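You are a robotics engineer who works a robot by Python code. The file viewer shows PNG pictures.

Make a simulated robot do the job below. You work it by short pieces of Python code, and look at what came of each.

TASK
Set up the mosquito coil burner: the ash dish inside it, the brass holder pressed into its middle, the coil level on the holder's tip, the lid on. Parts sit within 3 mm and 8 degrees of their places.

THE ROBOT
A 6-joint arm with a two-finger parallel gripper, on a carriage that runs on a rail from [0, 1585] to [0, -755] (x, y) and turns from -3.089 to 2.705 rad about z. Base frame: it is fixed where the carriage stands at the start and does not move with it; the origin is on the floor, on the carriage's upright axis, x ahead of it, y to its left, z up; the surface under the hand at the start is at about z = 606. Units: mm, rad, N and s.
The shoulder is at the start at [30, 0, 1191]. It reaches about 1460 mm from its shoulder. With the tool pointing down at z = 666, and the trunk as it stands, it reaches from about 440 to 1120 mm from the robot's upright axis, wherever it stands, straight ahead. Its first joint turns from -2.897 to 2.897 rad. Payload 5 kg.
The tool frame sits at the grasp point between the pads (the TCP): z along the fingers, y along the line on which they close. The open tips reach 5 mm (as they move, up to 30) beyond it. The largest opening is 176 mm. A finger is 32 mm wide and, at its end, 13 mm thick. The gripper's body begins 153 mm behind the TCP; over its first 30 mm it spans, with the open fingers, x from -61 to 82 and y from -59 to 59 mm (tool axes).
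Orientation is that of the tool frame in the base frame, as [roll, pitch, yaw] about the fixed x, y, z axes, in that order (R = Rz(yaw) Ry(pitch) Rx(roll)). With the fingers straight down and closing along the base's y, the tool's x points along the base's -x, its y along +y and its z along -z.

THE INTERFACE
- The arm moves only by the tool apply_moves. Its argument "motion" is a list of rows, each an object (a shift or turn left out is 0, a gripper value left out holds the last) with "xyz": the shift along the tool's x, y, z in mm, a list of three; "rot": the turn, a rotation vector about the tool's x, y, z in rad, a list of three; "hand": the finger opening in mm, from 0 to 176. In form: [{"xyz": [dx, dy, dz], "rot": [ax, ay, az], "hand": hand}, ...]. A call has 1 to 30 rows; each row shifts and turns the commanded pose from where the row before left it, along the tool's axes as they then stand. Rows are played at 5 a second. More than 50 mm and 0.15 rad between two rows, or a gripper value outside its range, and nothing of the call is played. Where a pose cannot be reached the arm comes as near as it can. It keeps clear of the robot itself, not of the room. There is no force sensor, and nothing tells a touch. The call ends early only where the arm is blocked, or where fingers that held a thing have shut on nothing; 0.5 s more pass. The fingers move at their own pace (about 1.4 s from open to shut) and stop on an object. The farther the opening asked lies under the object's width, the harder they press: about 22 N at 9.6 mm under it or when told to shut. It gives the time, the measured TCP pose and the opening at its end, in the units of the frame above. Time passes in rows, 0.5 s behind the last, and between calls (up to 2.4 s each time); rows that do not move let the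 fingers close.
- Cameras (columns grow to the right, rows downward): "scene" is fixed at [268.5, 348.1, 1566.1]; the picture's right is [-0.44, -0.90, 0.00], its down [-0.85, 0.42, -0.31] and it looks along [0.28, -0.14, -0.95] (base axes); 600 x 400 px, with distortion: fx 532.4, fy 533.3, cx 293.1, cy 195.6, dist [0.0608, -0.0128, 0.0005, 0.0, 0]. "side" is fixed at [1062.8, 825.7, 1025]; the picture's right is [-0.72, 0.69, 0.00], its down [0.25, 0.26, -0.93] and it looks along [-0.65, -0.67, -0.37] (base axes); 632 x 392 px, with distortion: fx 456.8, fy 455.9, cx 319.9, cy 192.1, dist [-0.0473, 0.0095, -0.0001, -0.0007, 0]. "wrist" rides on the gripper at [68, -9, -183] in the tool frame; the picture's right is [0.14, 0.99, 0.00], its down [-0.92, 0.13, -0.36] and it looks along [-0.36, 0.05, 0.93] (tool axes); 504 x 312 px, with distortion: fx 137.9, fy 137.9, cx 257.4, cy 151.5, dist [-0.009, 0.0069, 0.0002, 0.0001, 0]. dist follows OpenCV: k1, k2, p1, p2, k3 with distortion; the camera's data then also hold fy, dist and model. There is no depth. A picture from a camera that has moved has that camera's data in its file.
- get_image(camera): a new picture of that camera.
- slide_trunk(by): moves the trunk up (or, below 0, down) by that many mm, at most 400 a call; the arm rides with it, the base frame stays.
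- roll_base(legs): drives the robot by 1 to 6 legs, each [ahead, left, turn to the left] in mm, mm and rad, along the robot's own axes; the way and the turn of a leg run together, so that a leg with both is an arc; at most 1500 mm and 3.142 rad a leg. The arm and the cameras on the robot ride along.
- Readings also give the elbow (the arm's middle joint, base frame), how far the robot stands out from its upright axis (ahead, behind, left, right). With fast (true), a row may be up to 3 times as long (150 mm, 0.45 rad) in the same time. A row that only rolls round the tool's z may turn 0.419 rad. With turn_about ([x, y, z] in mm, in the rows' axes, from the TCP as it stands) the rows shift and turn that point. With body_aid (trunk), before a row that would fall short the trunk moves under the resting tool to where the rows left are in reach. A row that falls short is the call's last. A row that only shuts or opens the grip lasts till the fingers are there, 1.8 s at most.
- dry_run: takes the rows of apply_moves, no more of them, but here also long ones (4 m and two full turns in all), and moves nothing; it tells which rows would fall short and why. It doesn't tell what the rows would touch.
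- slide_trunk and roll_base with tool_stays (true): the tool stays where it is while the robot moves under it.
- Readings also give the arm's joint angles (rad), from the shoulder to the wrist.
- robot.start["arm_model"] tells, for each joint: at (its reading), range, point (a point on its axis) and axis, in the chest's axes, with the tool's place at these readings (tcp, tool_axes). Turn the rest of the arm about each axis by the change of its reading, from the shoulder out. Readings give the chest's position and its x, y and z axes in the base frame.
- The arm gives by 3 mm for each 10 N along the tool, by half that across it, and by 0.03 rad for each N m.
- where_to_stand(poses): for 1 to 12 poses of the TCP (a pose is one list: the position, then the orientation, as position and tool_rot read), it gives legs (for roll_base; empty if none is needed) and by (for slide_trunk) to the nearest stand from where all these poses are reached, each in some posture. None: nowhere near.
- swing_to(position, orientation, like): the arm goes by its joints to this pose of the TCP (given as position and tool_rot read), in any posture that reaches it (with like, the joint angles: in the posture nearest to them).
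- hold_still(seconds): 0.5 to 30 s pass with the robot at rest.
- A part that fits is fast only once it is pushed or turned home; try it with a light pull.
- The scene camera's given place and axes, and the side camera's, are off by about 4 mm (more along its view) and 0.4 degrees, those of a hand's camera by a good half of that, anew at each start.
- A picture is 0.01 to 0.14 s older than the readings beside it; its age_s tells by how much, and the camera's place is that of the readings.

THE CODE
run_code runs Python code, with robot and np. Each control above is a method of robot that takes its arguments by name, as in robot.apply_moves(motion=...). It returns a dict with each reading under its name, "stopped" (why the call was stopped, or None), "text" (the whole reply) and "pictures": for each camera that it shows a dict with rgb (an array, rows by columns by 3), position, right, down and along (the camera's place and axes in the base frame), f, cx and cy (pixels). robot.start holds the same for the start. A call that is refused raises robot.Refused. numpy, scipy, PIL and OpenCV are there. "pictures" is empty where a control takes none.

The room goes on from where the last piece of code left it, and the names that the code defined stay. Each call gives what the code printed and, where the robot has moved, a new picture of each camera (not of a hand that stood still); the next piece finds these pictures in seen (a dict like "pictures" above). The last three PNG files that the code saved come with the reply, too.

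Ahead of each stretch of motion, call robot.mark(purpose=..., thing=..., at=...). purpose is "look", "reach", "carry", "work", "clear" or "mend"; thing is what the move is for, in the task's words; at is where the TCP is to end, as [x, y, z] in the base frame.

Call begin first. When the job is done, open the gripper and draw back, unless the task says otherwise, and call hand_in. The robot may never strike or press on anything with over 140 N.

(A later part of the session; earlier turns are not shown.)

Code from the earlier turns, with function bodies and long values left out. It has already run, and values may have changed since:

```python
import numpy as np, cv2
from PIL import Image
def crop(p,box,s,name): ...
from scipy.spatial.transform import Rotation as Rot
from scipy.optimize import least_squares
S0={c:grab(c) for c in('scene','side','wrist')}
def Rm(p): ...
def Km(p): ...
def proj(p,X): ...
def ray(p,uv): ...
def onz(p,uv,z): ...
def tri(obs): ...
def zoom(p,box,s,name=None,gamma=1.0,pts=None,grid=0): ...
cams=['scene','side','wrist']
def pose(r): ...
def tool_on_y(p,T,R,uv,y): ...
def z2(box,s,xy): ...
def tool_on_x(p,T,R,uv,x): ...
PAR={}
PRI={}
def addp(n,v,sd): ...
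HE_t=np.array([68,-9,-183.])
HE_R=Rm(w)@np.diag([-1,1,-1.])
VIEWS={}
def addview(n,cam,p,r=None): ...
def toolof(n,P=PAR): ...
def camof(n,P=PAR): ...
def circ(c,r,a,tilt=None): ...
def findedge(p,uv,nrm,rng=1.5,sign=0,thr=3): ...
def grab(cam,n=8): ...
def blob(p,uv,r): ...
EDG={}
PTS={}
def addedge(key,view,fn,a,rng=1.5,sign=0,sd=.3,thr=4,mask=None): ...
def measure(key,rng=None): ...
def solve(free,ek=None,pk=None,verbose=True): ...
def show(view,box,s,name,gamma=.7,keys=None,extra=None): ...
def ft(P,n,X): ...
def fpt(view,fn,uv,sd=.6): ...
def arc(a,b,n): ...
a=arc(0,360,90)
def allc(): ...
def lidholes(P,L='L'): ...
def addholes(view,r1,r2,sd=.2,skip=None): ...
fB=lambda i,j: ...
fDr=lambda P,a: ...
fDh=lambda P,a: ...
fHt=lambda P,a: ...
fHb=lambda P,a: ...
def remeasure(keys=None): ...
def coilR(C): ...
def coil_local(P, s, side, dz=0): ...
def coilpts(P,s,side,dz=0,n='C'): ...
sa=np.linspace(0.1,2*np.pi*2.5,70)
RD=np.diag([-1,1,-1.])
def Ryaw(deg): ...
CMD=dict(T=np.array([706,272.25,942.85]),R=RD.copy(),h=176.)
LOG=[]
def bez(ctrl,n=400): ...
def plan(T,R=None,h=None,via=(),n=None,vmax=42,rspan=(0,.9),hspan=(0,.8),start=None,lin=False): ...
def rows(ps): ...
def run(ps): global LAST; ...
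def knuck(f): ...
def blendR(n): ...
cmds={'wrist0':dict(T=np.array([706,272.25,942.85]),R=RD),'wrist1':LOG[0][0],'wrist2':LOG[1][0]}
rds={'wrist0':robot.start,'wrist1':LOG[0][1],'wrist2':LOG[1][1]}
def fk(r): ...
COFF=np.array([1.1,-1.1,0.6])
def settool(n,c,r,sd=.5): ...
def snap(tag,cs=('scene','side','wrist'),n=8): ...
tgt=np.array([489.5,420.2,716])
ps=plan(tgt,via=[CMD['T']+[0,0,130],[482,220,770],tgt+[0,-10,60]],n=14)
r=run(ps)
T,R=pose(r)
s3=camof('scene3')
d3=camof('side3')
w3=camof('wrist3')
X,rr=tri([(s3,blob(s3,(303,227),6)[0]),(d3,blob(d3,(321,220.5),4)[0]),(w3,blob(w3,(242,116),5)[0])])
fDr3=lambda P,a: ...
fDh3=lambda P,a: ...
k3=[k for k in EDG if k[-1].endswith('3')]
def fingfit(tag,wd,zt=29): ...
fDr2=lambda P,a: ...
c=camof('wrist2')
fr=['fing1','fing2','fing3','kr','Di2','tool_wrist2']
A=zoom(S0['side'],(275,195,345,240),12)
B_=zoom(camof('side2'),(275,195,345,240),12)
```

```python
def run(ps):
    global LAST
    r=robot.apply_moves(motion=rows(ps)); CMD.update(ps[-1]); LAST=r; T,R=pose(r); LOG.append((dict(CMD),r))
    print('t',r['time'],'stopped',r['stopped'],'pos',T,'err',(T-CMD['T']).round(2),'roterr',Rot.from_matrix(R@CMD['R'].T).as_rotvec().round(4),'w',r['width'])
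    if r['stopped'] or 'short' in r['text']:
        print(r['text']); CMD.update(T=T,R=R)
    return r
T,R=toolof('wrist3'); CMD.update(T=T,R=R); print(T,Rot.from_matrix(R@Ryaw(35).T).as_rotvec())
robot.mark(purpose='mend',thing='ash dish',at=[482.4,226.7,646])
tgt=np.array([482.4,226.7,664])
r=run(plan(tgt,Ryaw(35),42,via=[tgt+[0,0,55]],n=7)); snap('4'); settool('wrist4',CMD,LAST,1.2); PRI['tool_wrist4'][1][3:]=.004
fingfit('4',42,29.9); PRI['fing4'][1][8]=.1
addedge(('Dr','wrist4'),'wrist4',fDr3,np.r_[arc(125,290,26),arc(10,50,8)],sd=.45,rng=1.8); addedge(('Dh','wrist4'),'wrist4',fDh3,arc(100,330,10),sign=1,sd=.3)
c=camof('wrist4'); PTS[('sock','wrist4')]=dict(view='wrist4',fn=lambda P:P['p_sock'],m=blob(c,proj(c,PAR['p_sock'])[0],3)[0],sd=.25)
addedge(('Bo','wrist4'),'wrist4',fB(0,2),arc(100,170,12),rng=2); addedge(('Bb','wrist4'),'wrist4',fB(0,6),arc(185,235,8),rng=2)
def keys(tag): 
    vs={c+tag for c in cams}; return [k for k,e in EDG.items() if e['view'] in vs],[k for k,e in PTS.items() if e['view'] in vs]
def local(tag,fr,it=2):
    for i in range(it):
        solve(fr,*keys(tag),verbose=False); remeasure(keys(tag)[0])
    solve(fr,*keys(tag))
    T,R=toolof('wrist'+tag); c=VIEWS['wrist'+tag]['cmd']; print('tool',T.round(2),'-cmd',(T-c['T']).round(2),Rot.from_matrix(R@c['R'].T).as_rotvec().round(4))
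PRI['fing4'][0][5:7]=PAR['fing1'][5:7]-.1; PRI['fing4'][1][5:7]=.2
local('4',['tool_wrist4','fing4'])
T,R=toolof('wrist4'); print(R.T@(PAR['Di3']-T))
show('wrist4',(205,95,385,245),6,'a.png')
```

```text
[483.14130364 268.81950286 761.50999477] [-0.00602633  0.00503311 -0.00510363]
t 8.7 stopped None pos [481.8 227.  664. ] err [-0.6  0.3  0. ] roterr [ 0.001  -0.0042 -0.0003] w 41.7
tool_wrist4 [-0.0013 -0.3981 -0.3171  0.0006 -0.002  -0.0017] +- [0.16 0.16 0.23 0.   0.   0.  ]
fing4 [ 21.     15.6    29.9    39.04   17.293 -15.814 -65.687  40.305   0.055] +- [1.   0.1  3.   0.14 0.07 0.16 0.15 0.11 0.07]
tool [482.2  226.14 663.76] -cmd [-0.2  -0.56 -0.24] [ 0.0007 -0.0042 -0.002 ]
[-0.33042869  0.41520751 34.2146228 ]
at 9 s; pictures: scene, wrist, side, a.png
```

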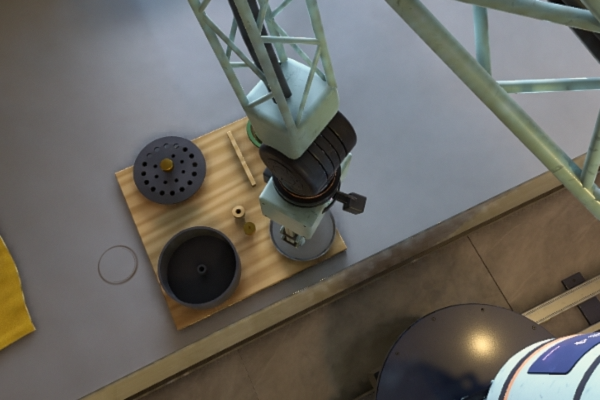

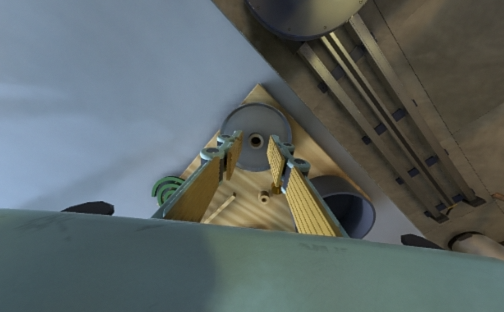

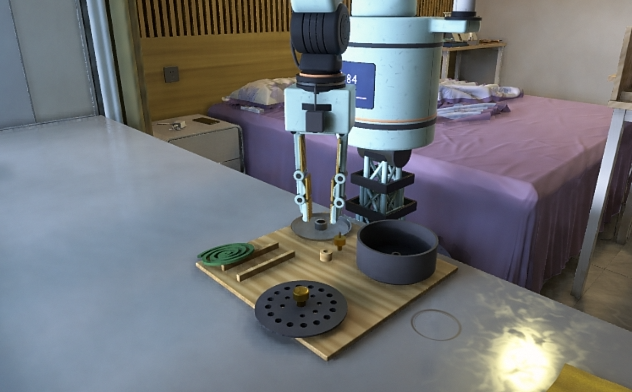

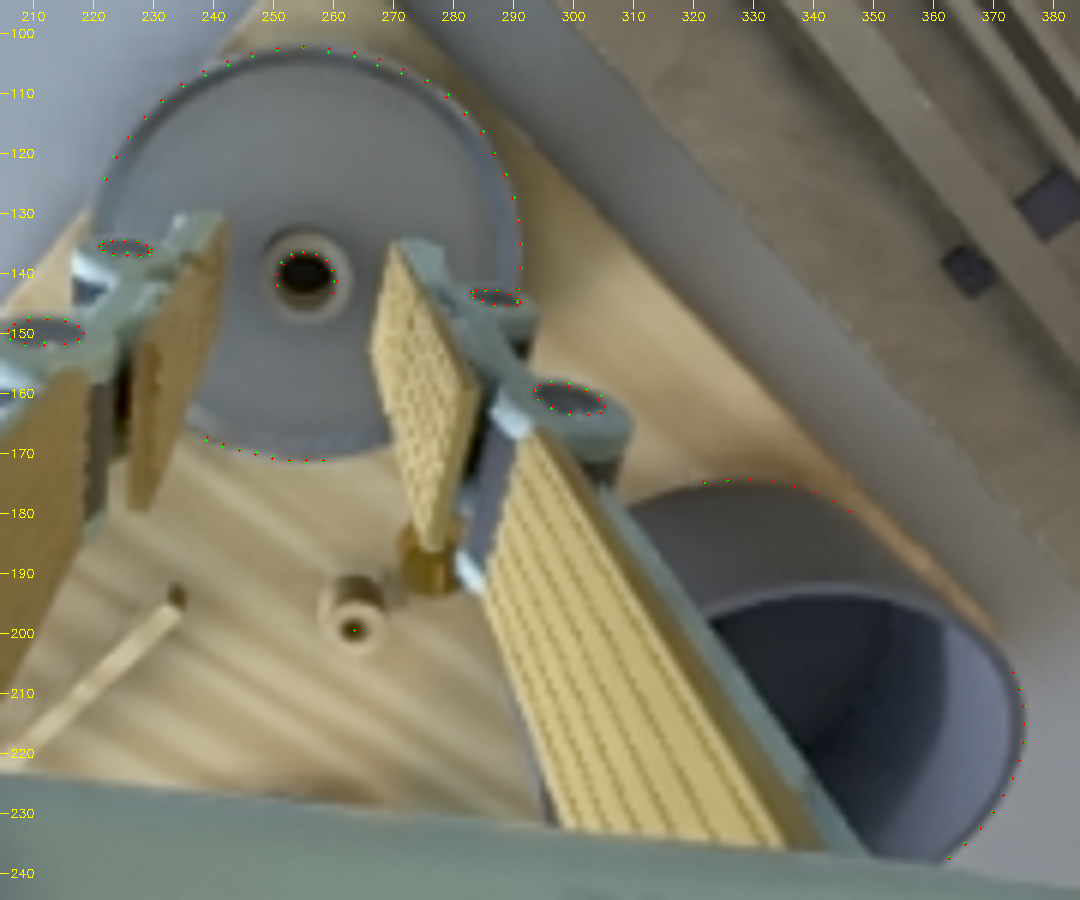

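```python
CMD['T']=CMD['T']+[-.2,-.45,-.15]; CMD['R']=Rot.from_rotvec([.0007,-.004,-.0015]).as_matrix()@CMD['R']
ps=plan([482.4,226.7,645.8],Ryaw(35),h=34,n=3); ps.append(dict(ps[-1],h=0)); ps.append(dict(ps[-1]))
ps+=plan([482.4,226.7,656],start=ps[-1],n=3)
r=run(ps); snap('5')
def heldpose(P,n,tag):
    T,R=toolof('wrist'+tag,P); h=P[n]; return T+R@h[:3], R@Rot.from_rotvec([h[3],h[4],0]).as_matrix()@RD
def hc(n,tag,fr):   # circle on a held part; fr(P)->(radius,dz)
    def f(P,a):
        o,Q=heldpose(P,n,tag); rr,dz=fr(P); return circ([0,0,dz],rr,a)@Q.T+o
    return f
def dishfit(tag,h0,sidearc=(-125,125)):
    n='hD'+tag; addp(n,h0,np.array([3,3,3,.1,.1]))
    addedge(('Dr','wrist'+tag),'wrist'+tag,hc(n,tag,lambda P:(P['Dd'][0],P['Dd'][1])),np.r_[arc(85,270,30),arc(-22,12,6)],sd=.45,rng=1.5)
    addedge(('Dh','wrist'+tag),'wrist'+tag,hc(n,tag,lambda P:(P['Dd'][3],0)),arc(70,290,10),sign=1)
    if sidearc:
        addedge(('Dr','side'+tag),'side'+tag,hc(n,tag,lambda P:(P['Dd'][0],P['Dd'][1])),arc(*sidearc,30),sd=.45,rng=1.5)
        addedge(('Dh','side'+tag),'side'+tag,hc(n,tag,lambda P:(P['Dd'][3],0)),arc(0,360,10),sign=1,sd=.4)
    return n
dishfit('5',[0,0,16.3,0,0]); local('5',['hD5'])
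show('wrist5',(205,100,305,190),10,'a.png'); show('side5',(280,180,360,245),12,'b.png')
```

```text
t 11.2 stopped None pos [482.8 227.  656.8] err [0.4 0.3 0.8] roterr [-0.0048  0.004   0.0037] w 25.1
hD5 [ 0.465  0.381 16.275  0.021 -0.02 ] +- [0.17 0.17 0.25 0.01 0.01]
tool [482.71 226.8  656.26] -cmd [0.31 0.1  0.26] [-0.0016  0.0014  0.0016]
at 11 s; pictures: scene, wrist, side, a.png, b.png
```

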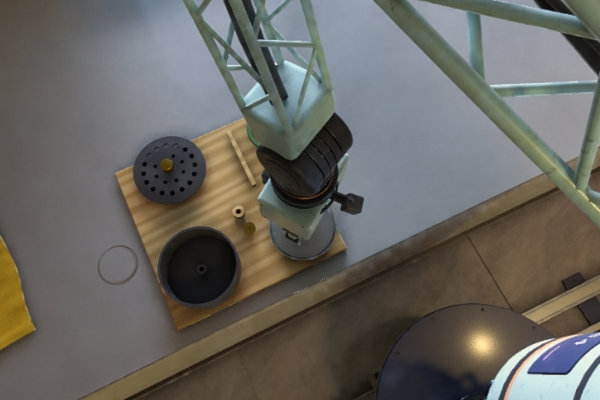

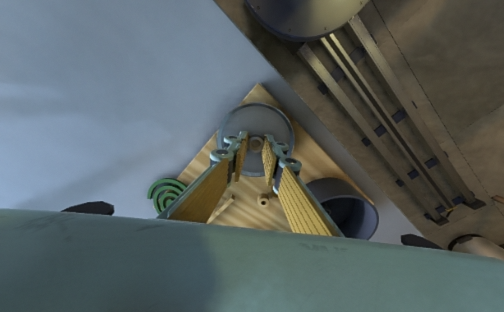

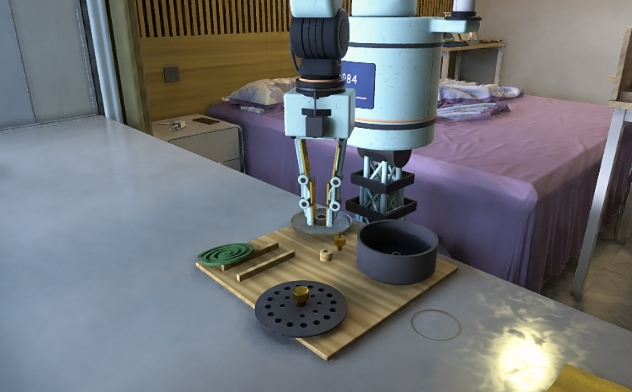

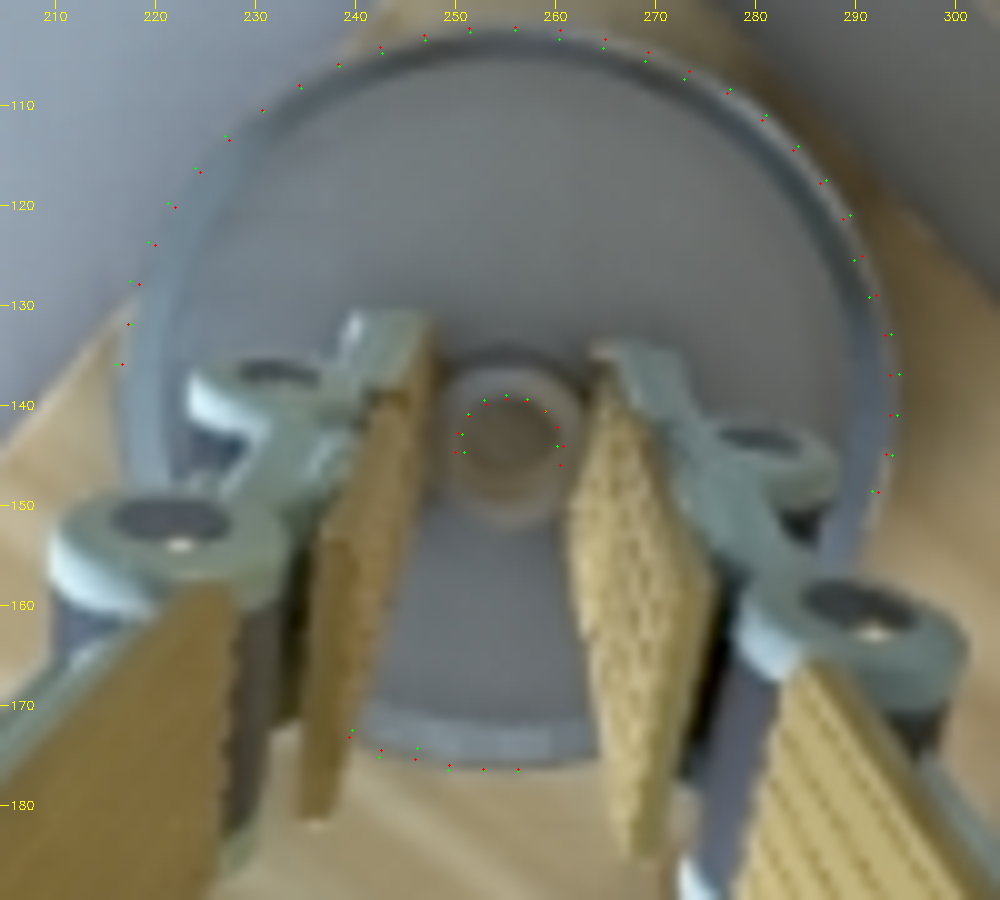

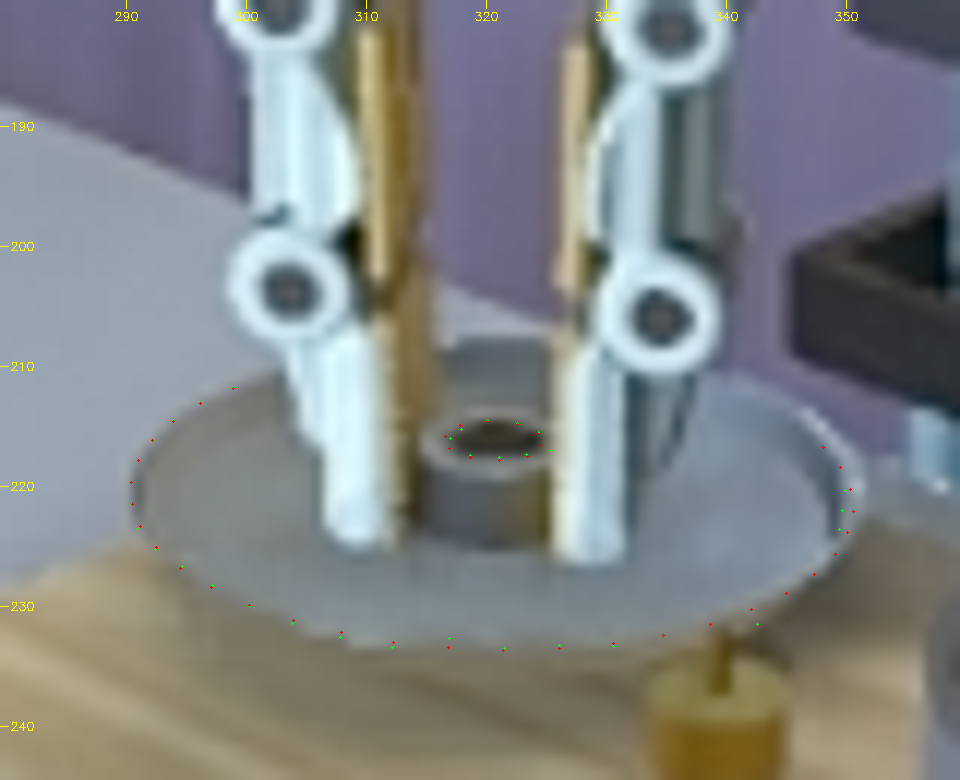

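```python
def ik(T,R,q0):
    idx=[0,1,3,4,5,6]
    def f(x):
        q=np.zeros(7); q[idx]=x; t,r_=fk({'joint angles':q}); return np.r_[t-T,300*Rot.from_matrix(r_@R.T).as_rotvec()]
    s=least_squares(f,np.array(q0)[idx]); q=np.zeros(7); q[idx]=s.x; return q
q=LAST['joint angles']; print(q,LAST['time'])
for T in([482.4,226.7,716],[486,320,716],[489.8,419.4,716],[489.8,419.4,675],[489.8,419.4,652],[520,314,660],[687,194,650],[692,402,660]):
    q=ik(np.array(T),Ryaw(35),q); print(T,q.round(3))
print(robot.get_image(camera='wrist')['text'])
```

```text
[-0.464, 1.087, 0.0, 2.337, 0.0, -0.278, -0.15] 11.2
[482.4, 226.7, 716] [-0.465  0.975  0.     2.383 -0.    -0.217 -0.146]
[486, 320, 716] [-0.612  0.969  0.     2.276 -0.    -0.104  0.001]
[489.8, 419.4, 716] [-0.74   0.976  0.     2.136 -0.     0.03   0.129]
[489.8, 419.4, 675] [-0.74   1.044  0.     2.112  0.001 -0.014  0.128]
[489.8, 419.4, 652] [-0.74   1.081  0.     2.097  0.    -0.037  0.128]
[520, 314, 660] [-0.57   1.067  0.     2.189 -0.    -0.114 -0.041]
[687, 194, 650] [-0.287  1.097  0.     1.956 -0.     0.089 -0.324]
[692, 402, 660] [-0.546  1.12   0.     1.749 -0.     0.273 -0.065]
taken
at 11 s; pictures: none, as the robot has not moved
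```

```python
robot.mark(purpose='carry',thing='ash dish',at=[489.8,419.4,651])
r=run(plan([489.8,226.7,716],via=[[482.4,226.7,690]],n=6))
if not r['stopped'] and r['width']>23:
    rb0=r
    r=robot.roll_base(legs=[[0,192.7,0]]); LAST=r; print(r['text'])
    CMD['T']=CMD['T']+[0,r['robot x, y, heading'][1]-rb0['robot x, y, heading'][1],0]; print(CMD['T'])
    snap('6'); settool('wrist6',CMD,LAST,2); PRI['tool_wrist6'][1][3:]=.004
    show('side6',(345,170,450,290),9,'a.png',extra=allc())
    show('wrist6',(150,90,340,250),6,'b.png',extra=allc())
```

```text
t 12.8 stopped None pos [491.8 227.7 715.5] err [ 2.   1.  -0.5] roterr [-0.0053  0.0048  0.0027] w 25.1
time: 14.6
position: [490.8, 418.8, 717.3]
tool_rot: [3.139, -0.004, -2.526]
width: 25.1
joint angles: [-0.457, 0.974, 0.0, 2.363, -0.005, -0.19, -0.152]
elbow: [536.5, 440.7, 1520.2]
trunk travel left (down, up): [-158.0, 192.0]
robot x, y, heading: [-2.4, 189.0, 0.002]
stands out: [628.0, 247.0, 1623.0, 1177.0]
chest position: [0.2, 191.4, 1190.1]
chest axes: [[1.0, -0.0015, 0.0], [0.0015, 1.0, 0.0], [0.0, 0.0, 1.0]]
[489.8 415.2 716. ]
at 15 s; pictures: scene, wrist, side, a.png, b.png
```

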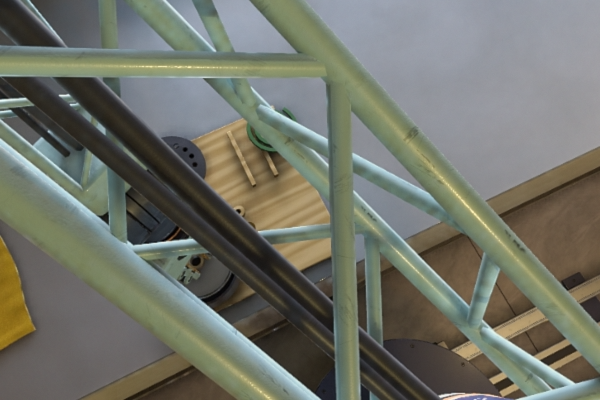

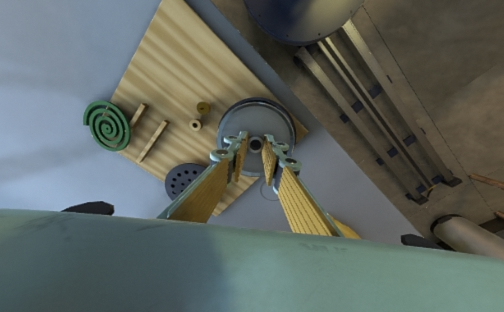

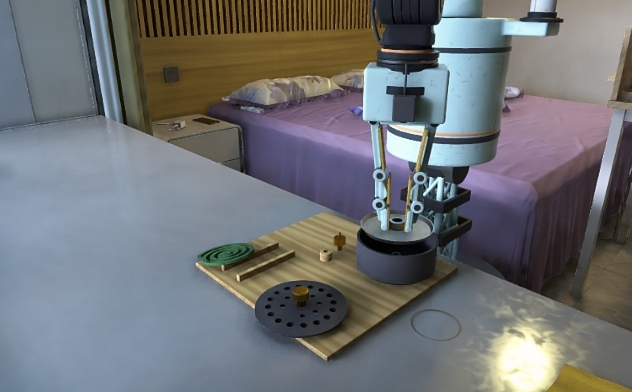

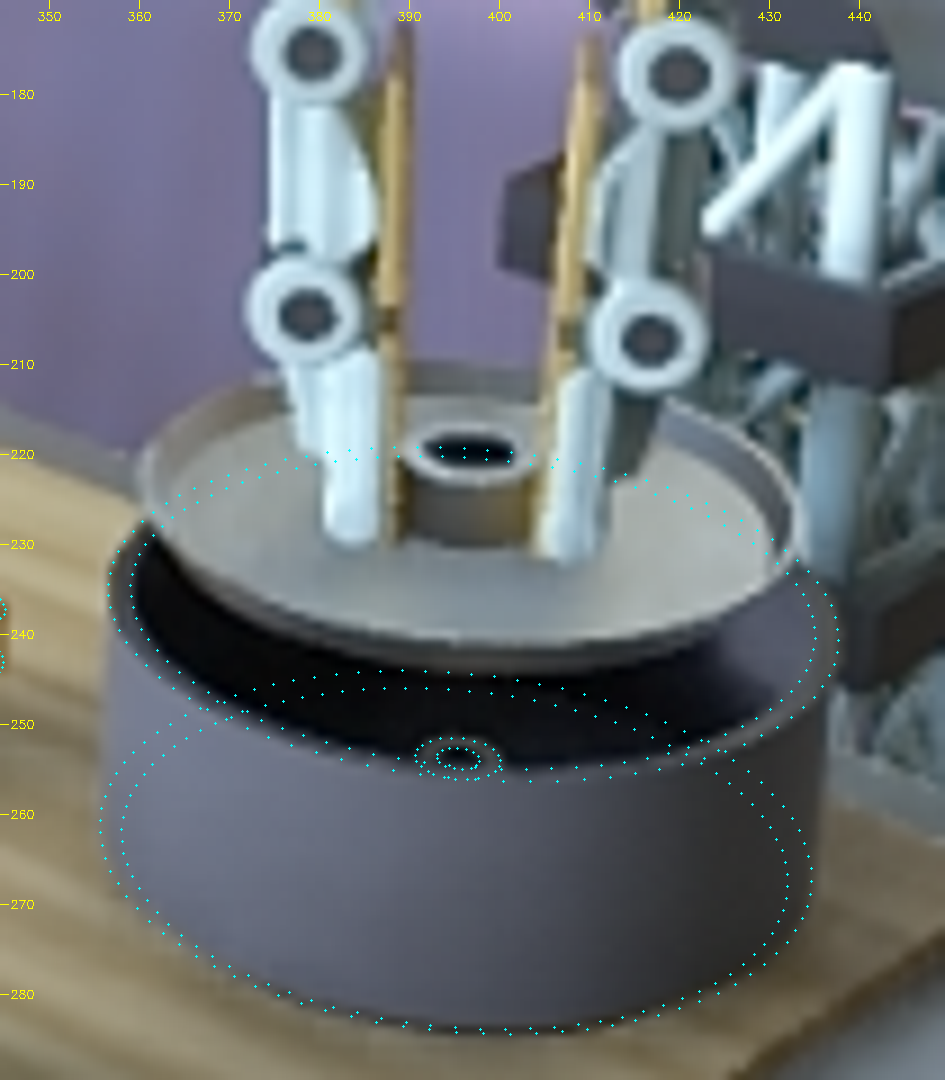

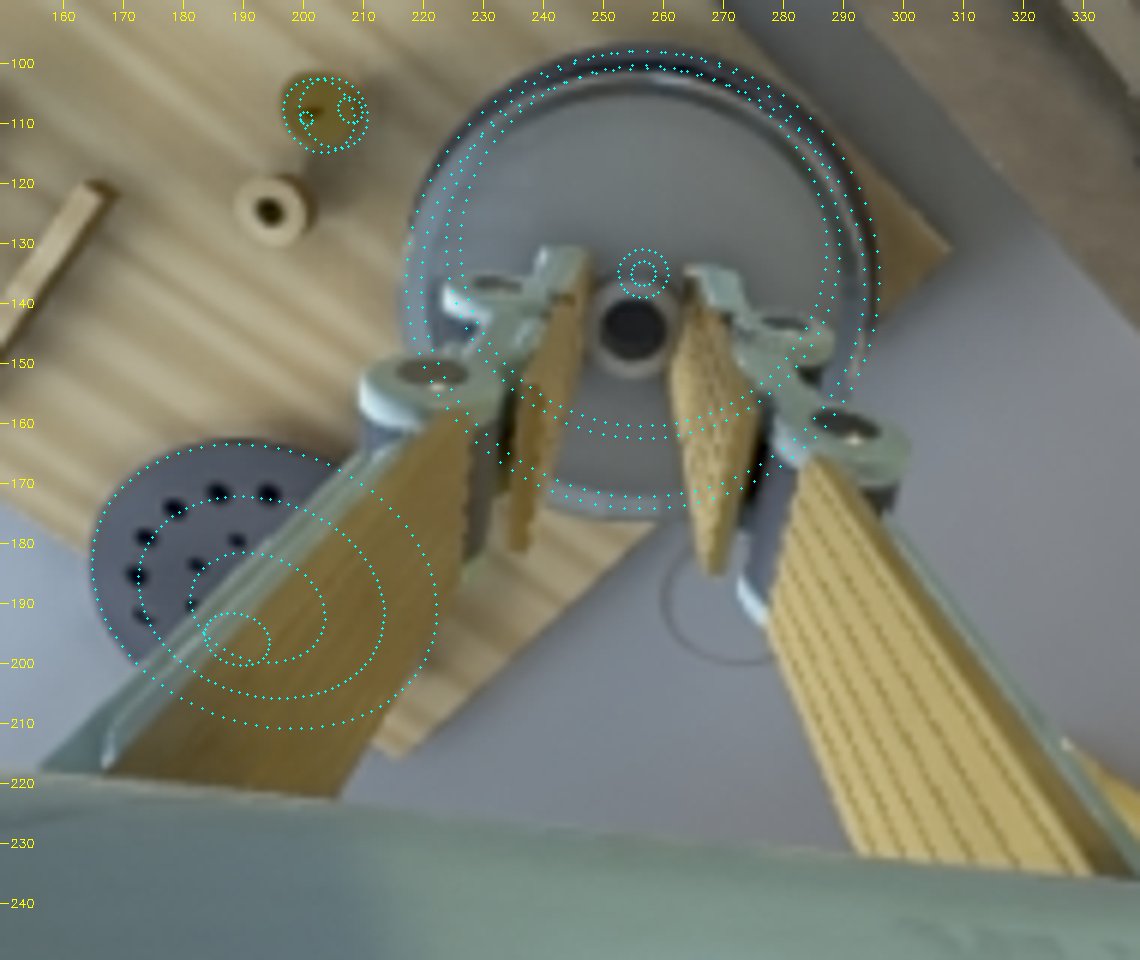

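```python
CMD['T']=np.array([490.2,420.0,716.]); CMD['R']=Rot.from_rotvec([-.001,.001,.0025]).as_matrix()@CMD['R']
settool('wrist6',CMD,LAST,1.2); PRI['tool_wrist6'][1][3:]=.003
def tipz(wd): 
    L=100.;y0=40.5; return 30-(L-np.sqrt(L*L-(wd/2+19.1-y0)**2))
print([(w_,round(tipz(w_),2)) for w_ in(15,21,25,48,92,105,176)])
def box(x,y,z): return np.array([[a,b,c] for a in x for b in y for c in z],float)
def gripboxes(wd):
    zt=tipz(wd); h=wd/2; out=[]
    for s in(1,-1):
        out+=[box((-16.5,16.5),(s*h,s*(h+14)),(zt,zt-92)),box((-18,18),(s*(h+7),s*(h+29)),(zt-35,zt-107)),np.vstack([box((-18,18),(s*(h+7),s*(h+31)),(zt-96,)),box((-18,18),(s*27,s*55),(-160,))])]
    return out
def occl(view,tag,wd,extra=(),pad=2):
    c=camof(view); M=np.zeros(c['rgb'].shape[:2],np.uint8)
    for b in [ft(PAR,'wrist'+tag,b) for b in gripboxes(wd)]+list(extra):
        cv2.fillConvexPoly(M,cv2.convexHull(np.clip(proj(c,b),-3000,3000).round().astype(np.int32)),1)
    if view.startswith('wrist'): cv2.fillConvexPoly(M,np.array([[0,208],[250,224],[504,258],[504,312],[0,312]],np.int32),1)
    M=cv2.dilate(M,np.ones((2*pad+1,2*pad+1),np.uint8))
    def f(uv):
        uv=np.atleast_2d(uv).round().astype(int); ok=(uv[:,0]>3)&(uv[:,1]>3)&(uv[:,0]<M.shape[1]-4)&(uv[:,1]<M.shape[0]-4)
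        return ok&(M[np.clip(uv[:,1],0,M.shape[0]-1),np.clip(uv[:,0],0,M.shape[1]-1)]==0)
    return f
def azi(view,c): d=camof(view)['position'][:2]-np.array(c)[:2]; return np.degrees(np.arctan2(d[1],d[0])),np.linalg.norm(d)
def statics(tag,wd,extra=(),H=True,C=True,L=True,boss=False):
    v='wrist'+tag; c=camof(v); m0=occl(v,tag,wd,extra,1)
    bur=np.vstack([fB(0,2)(PAR,a),fB(0,6)(PAR,a)]); m=occl(v,tag,wd,list(extra)+[bur])
    def pt(key,fn,rmm,mk,sd=.2):
        X=fn(PAR); uv=proj(c,X)[0]
        if mk(uv)[0]:
            q,s_=blob(c,uv,max(2.2,rmm*137.9/((X-c['position'])@c['along'])))
            if s_>.25: PTS[(key,v)]=dict(view=v,fn=fn,m=q,sd=sd)
    pt('sock',lambda P:P['p_sock'],7.5,m)
    if boss: pt('boss',lambda P:np.r_[P['B'],P['Bd'][5]],6.3,m0,.12)
    az,d=azi(v,PAR['B'])
    hw=np.degrees(np.arccos(min(1,68/d)))
    addedge(('Bo',v),v,fB(0,2),arc(az+hw+5,az+355-hw,40),mask=m0)
    if L:
        addholes(v,3,2.5,skip=lambda uv:not m(uv+np.array([[0,0],[2,2],[-2,2]])).all())
        az,d=azi(v,PAR['L']); addedge(('Lr',v),v,lambda P,a:circ(P['L']+[0,0,P['Ld'][1]],P['Ld'][0],a),arc(az+70,az+290,24),mask=m)
    if C:
        for q in(1,-1): addedge(('C',q,v),v,lambda P,a,q=q:coilpts(P,a,q),sa,rng=1.,sd=.45,mask=m)
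        pt('Ceye',lambda P:P['C'][:3],5,m)
    if H:
        az,d=azi(v,PAR['H']); addedge(('Ht',v),v,fHt,arc(az+90,az+270,10),mask=m,sd=.2); addedge(('Hb',v),v,fHb,arc(az-80,az+80,10),mask=m,sd=.2)
def fing(tag,wd):
    n=fingfit(tag,wd,tipz(wd)); PRI[n][1][8]=.15; PRI[n][0][5:7]=PAR['fing1'][5:7]+tipz(wd)-tipz(48); PRI[n][1][5:7]=.4 if wd<60 else 1; PRI[n][0][7]+=1.2; PAR[n]=PRI[n][0].copy(); return n
a=arc(0,360,90)
fing('6',25.1); dishfit('6',[.4,.2,16.3,0,0],None)
v='side6'; addedge(('Dh',v),v,hc('hD6','6',lambda P:(P['Dd'][3],0)),arc(0,360,10),sign=1,sd=.3)
addedge(('Dr',v),v,hc('hD6','6',lambda P:(P['Dd'][0],P['Dd'][1])),np.r_[arc(70,135,8),arc(-135,-70,8)],sd=.45)
statics('6',25.1,[hc('hD6','6',lambda P:(59.5,-9))(PAR,a)])
local('6',['tool_wrist6','fing6','hD6'])
import time; t0=time.time()
solve(list(PAR),verbose=['cam_wrist','cam_side','tool_wrist6','fing6','hD6','B','Bd','H','Hd','C','Cd','L']); print(time.time()-t0)
o,Q=heldpose(PAR,'hD6','6'); print(o,Q[:,2],o[:2]-PAR['B'],toolof('wrist6')[0])
show('wrist6',(75,80,315,215),5,'a.png'); show('side6',(345,170,450,290),9,'b.png')
```

```text
[(15, np.float64(29.03)), (21, np.float64(29.4)), (25, np.float64(29.6)), (48, np.float64(29.97)), (92, np.float64(26.93)), (105, np.float64(25.04)), (176, np.float64(4.6))]
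tool_wrist6 [ 0.9274 -1.3503 -0.1594  0.0017  0.0027 -0.0021] +- [0.15 0.14 0.22 0.   0.   0.  ]
fing6 [ 12.55   15.6    29.608  30.344  17.223 -16.466 -66.485  31.532   0.052] +- [1.   0.1  3.   0.12 0.07 0.22 0.19 0.09 0.07]
hD6 [ 1.031 -0.207 16.003 -0.004  0.01 ] +- [0.15 0.14 0.27 0.01 0.01]
tool [491.43 418.16 716.19] -cmd [ 1.23 -1.84  0.19] [ 0.002   0.0037 -0.0012]
cam_side [ 0.0497 -0.9057  2.1974  0.0045 -0.0018 -0.0008] +- [1.05 1.   1.35 0.   0.   0.  ]
cam_wrist [ 2.4995  1.8935  1.8057  0.0001 -0.0007 -0.0003] +- [0.16 0.16 0.34 0.   0.   0.  ]
B [489.642 419.561] +- [0.36 0.42]
Bd [ 67.809  63.579 669.021   8.075   4.046 635.133 617.673 616.   ] +- [0.13 0.12 0.4  0.15 0.16 0.63 0.47 4.  ]
H [519.676 314.566 611.5  ] +- [0.33 0.36 0.01]
Hd [10.638 27.723 15.643  4.    38.     1.8  ] +- [0.09 0.45 0.51 1.   3.   1.  ]
L [692.61  401.927 611.5  ] +- [0.43 0.47 0.01]
C [686.746 194.343 622.989   0.223   0.002  -0.937] +- [0.4  0.39 0.48 0.   0.   0.02]
Cd [52.766 14.141  7.573  4.5  ] +- [0.15 0.07 0.1  1.5 ]
tool_wrist6 [ 0.7596 -1.1391 -0.1642  0.0017  0.0019 -0.0017] +- [0.37 0.42 0.39 0.   0.   0.  ]
fing6 [ 12.55   15.6    29.608  30.355  17.236 -16.355 -66.386  31.546   0.014] +- [1.   0.1  3.   0.12 0.08 0.25 0.24 0.11 0.09]
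hD6 [ 1.035 -0.226 16.169 -0.006  0.007] +- [0.18 0.16 0.32 0.01 0.01]
30.8985652923584
[490.47893959 417.60719527 700.02242369] [ 0.012663   -0.00213254  0.99991755] [ 0.83645422 -1.95409287] [491.25929724 418.37085641 716.18946502]
at 15 s; pictures: a.png, b.png
```

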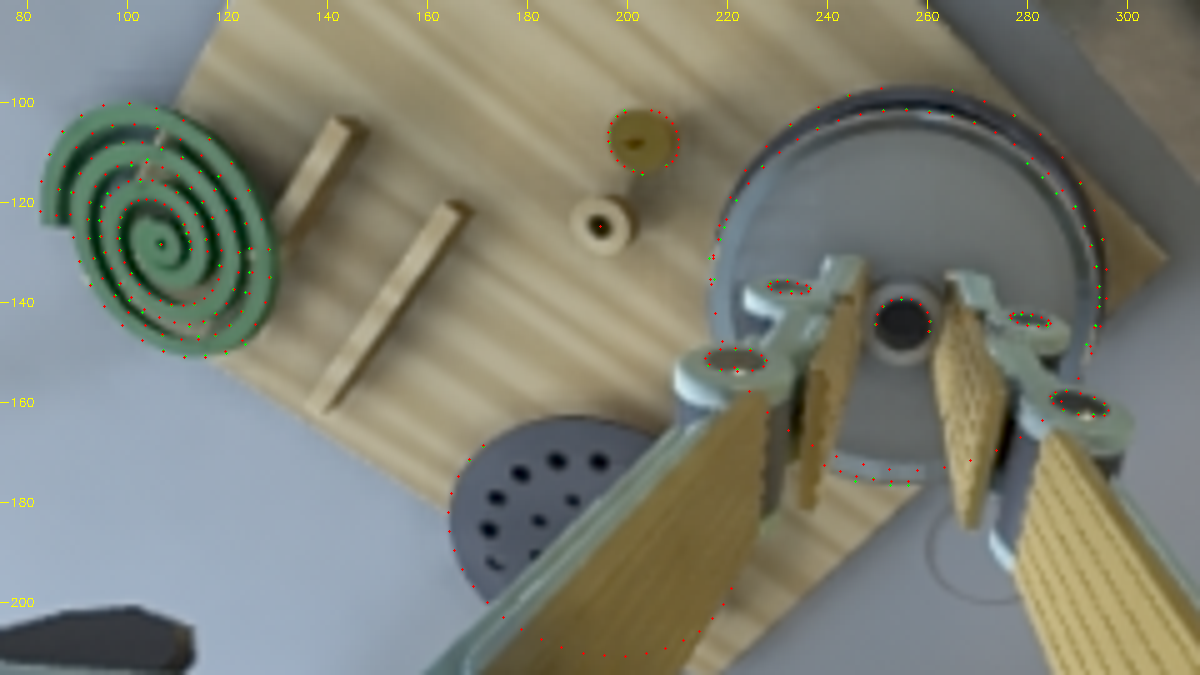

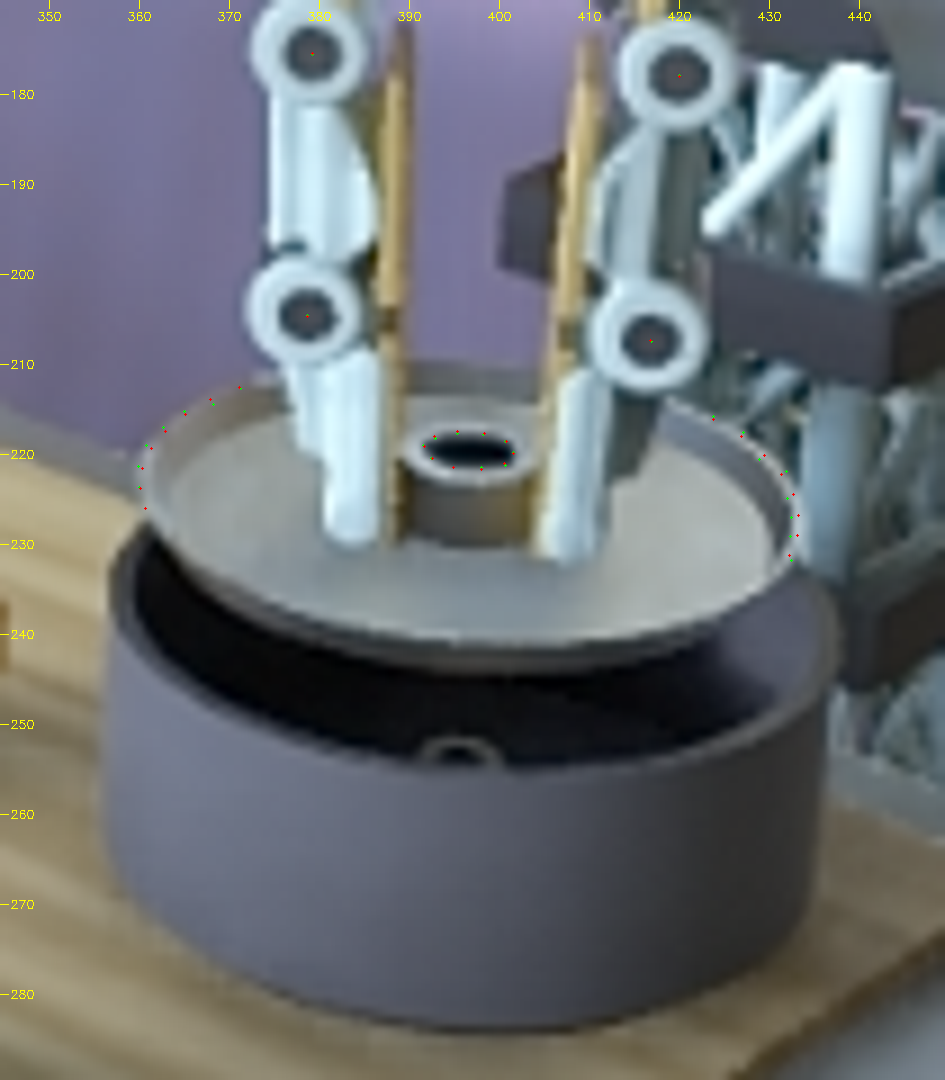

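```python
def adopt(tag,k=1.,kr=.7):
    T,R=toolof('wrist'+tag); CMD['T']=CMD['T']+k*(T-CMD['T']); CMD['R']=Rot.from_rotvec(kr*Rot.from_matrix(R@CMD['R'].T).as_rotvec()).as_matrix()@CMD['R']
adopt('6')
r=run(plan([490.1,419.9,672],Ryaw(35),via=[[490.1,419.9,712],[490.1,419.9,705]],n=6)); snap('7')
fing('7',25.1); dishfit('7',[.6,0,16.2,0,0],None)
v='side7'; addedge(('Dh',v),v,hc('hD7','7',lambda P:(P['Dd'][3],0)),arc(0,360,10),sign=1,sd=.3)
statics('7',25.1)
local('7',['tool_wrist7','fing7','hD7'])
o,Q=heldpose(PAR,'hD7','7'); print(o,Q[:,2],o[:2]-PAR['B'])
show('wrist7',(200,90,310,195),9,'a.png'); show('side7',(345,190,450,290),9,'b.png')
zoom(camof('wrist7'),(240,128,272,160),24,'c.png',.5)
```

```text
t 16.8 stopped None pos [489.8 419.2 672.3] err [-0.3 -0.7  0.3] roterr [-0.0024  0.0044  0.0047] w 25.1
tool_wrist7 [-0.5466  0.0151 -0.7837  0.0002  0.0011  0.0002] +- [0.09 0.08 0.15 0.   0.   0.  ]
fing7 [ 12.55   15.6    29.608  30.338  17.21  -16.331 -66.386  31.553   0.037] +- [1.   0.1  3.   0.13 0.07 0.2  0.17 0.09 0.07]
hD7 [ 0.791 -0.128 16.145  0.03   0.   ] +- [0.18 0.15 0.26 0.01 0.01]
tool [489.41 419.72 671.13] -cmd [-0.69 -0.18 -0.87] [-0.0005  0.0027  0.0016]
[488.79777549 419.15329807 654.99104111] [-0.01443031  0.02536044  0.99957422] [-0.84470989 -0.40799008]
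at 17 s; pictures: scene, wrist, side, a.png, b.png, c.png
```

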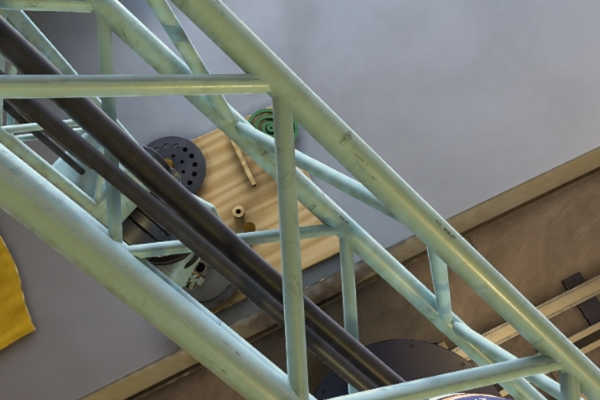

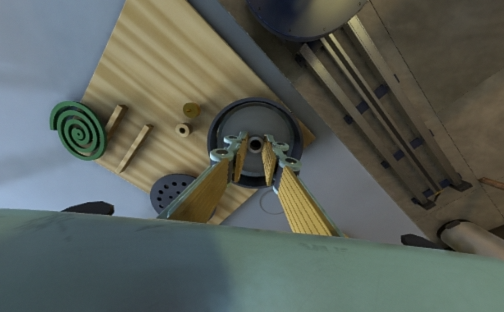

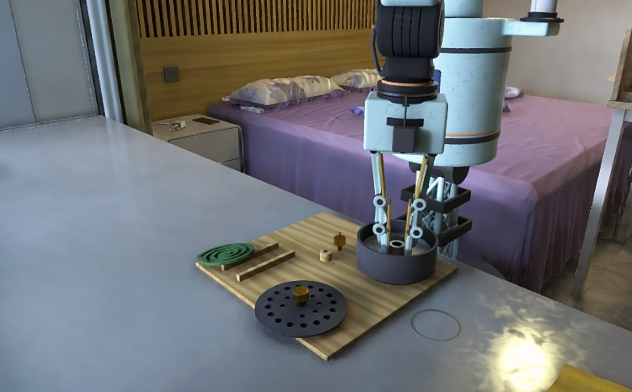

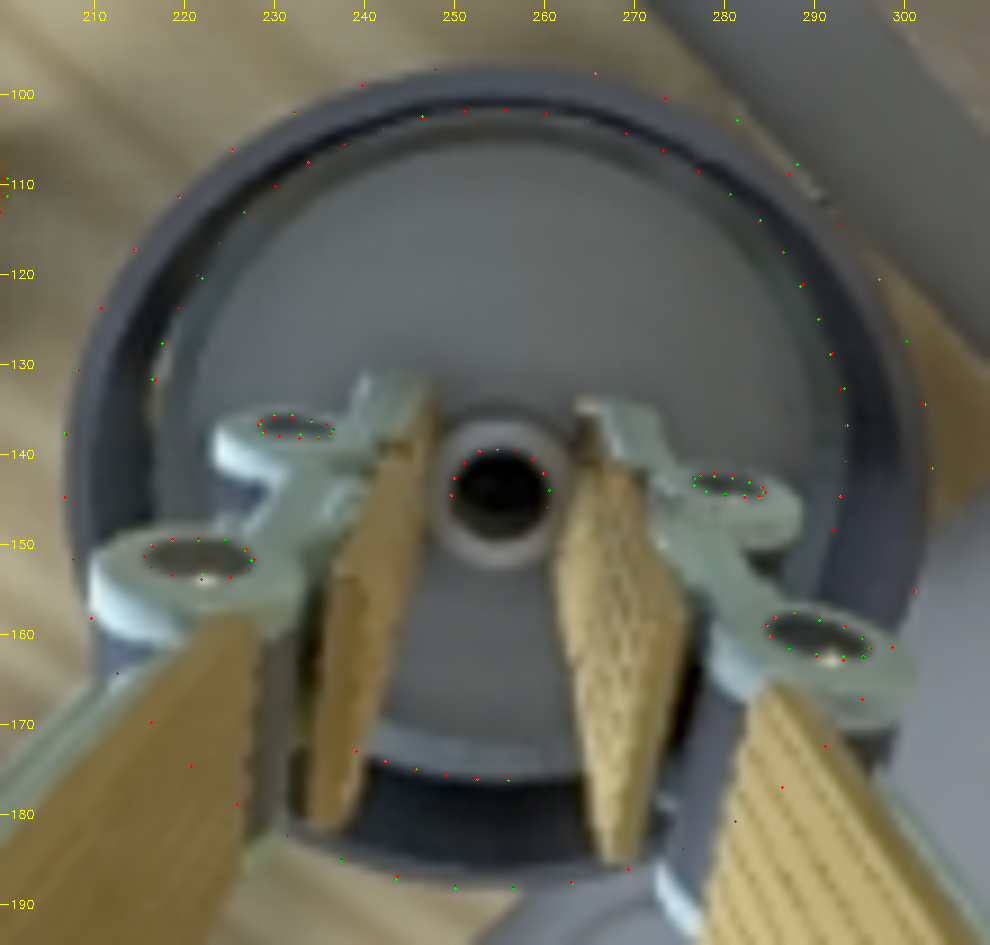

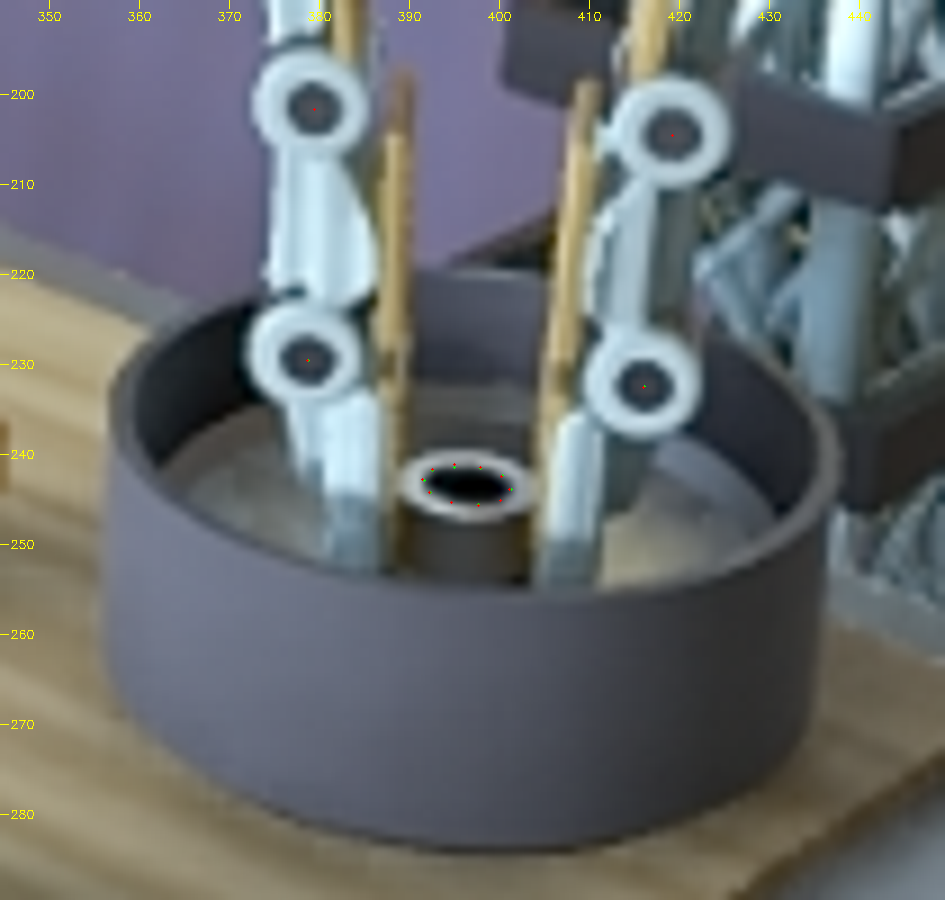

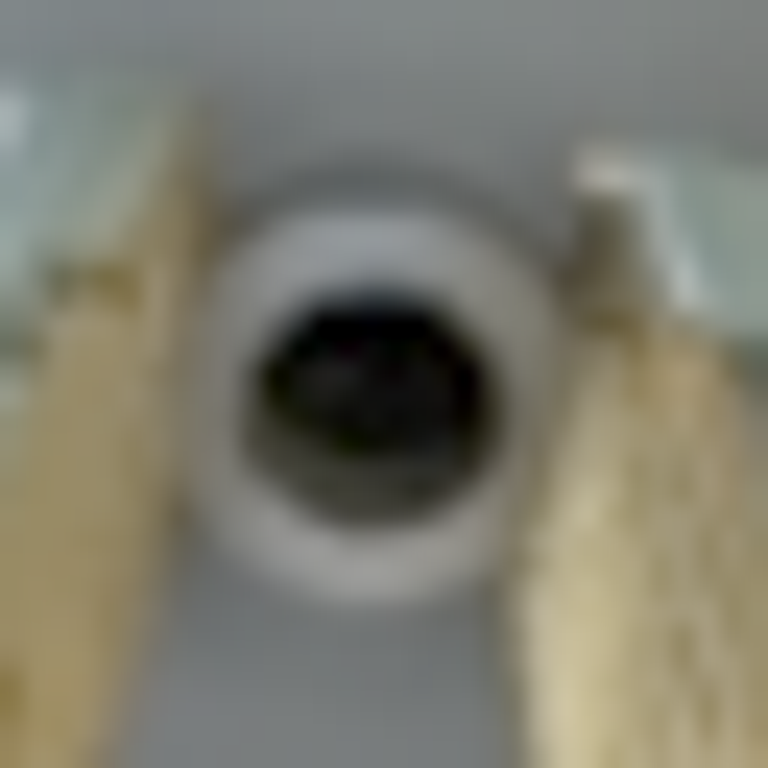

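```python
adopt('7',.9,.5)
ps=plan([490.2,420.1,670.3],Ryaw(35),n=2); ps+=plan([490.2,420.1,663],start=ps[-1],n=4)
r=run(ps); snap('8')
def dishcheck(t):
    fing(t,25.1); n=dishfit(t,[.7,0,16.2,0,0],None)
    v='side'+t; addedge(('Dh',v),v,hc(n,t,lambda P:(P['Dd'][3],0)),arc(0,360,10),sign=1,sd=.3,mask=lambda uv:uv[:,1]<253.5)
    statics(t,25.1); PRI['tool_wrist'+t][1][:3]=1.5
    local(t,['tool_wrist'+t,'fing'+t,n])
    o,Q=heldpose(PAR,n,t); print(o,Q[:,2],o[:2]-PAR['B'])
    show('wrist'+t,(200,90,310,195),9,'a.png'); show('side'+t,(345,190,450,290),9,'b.png')
dishcheck('8')
```

```text
t 18.3 stopped None pos [491.5 419.7 663.4] err [ 1.3 -0.4  0.4] roterr [-0.0024  0.0044  0.0047] w 25.1
tool_wrist8 [0.1107 0.1024 0.2488 0.0011 0.0008 0.0001] +- [0.09 0.08 0.15 0.   0.   0.  ]
fing8 [ 12.55   15.6    29.608  30.245  17.249 -16.568 -66.525  31.512  -0.01 ] +- [1.   0.1  3.   0.13 0.07 0.2  0.18 0.09 0.07]
hD8 [ 1.023 -0.151 15.929  0.02   0.002] +- [0.16 0.15 0.26 0.01 0.01]
tool [490.7  420.11 663.68] -cmd [0.5  0.01 0.68] [0.0001 0.0022 0.0014]
[489.91172044 419.39795189 647.74997436] [-0.00719898  0.01725712  0.99982517] [ 0.26923506 -0.16333625]
at 18 s; pictures: scene, wrist, side, a.png, b.png
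```

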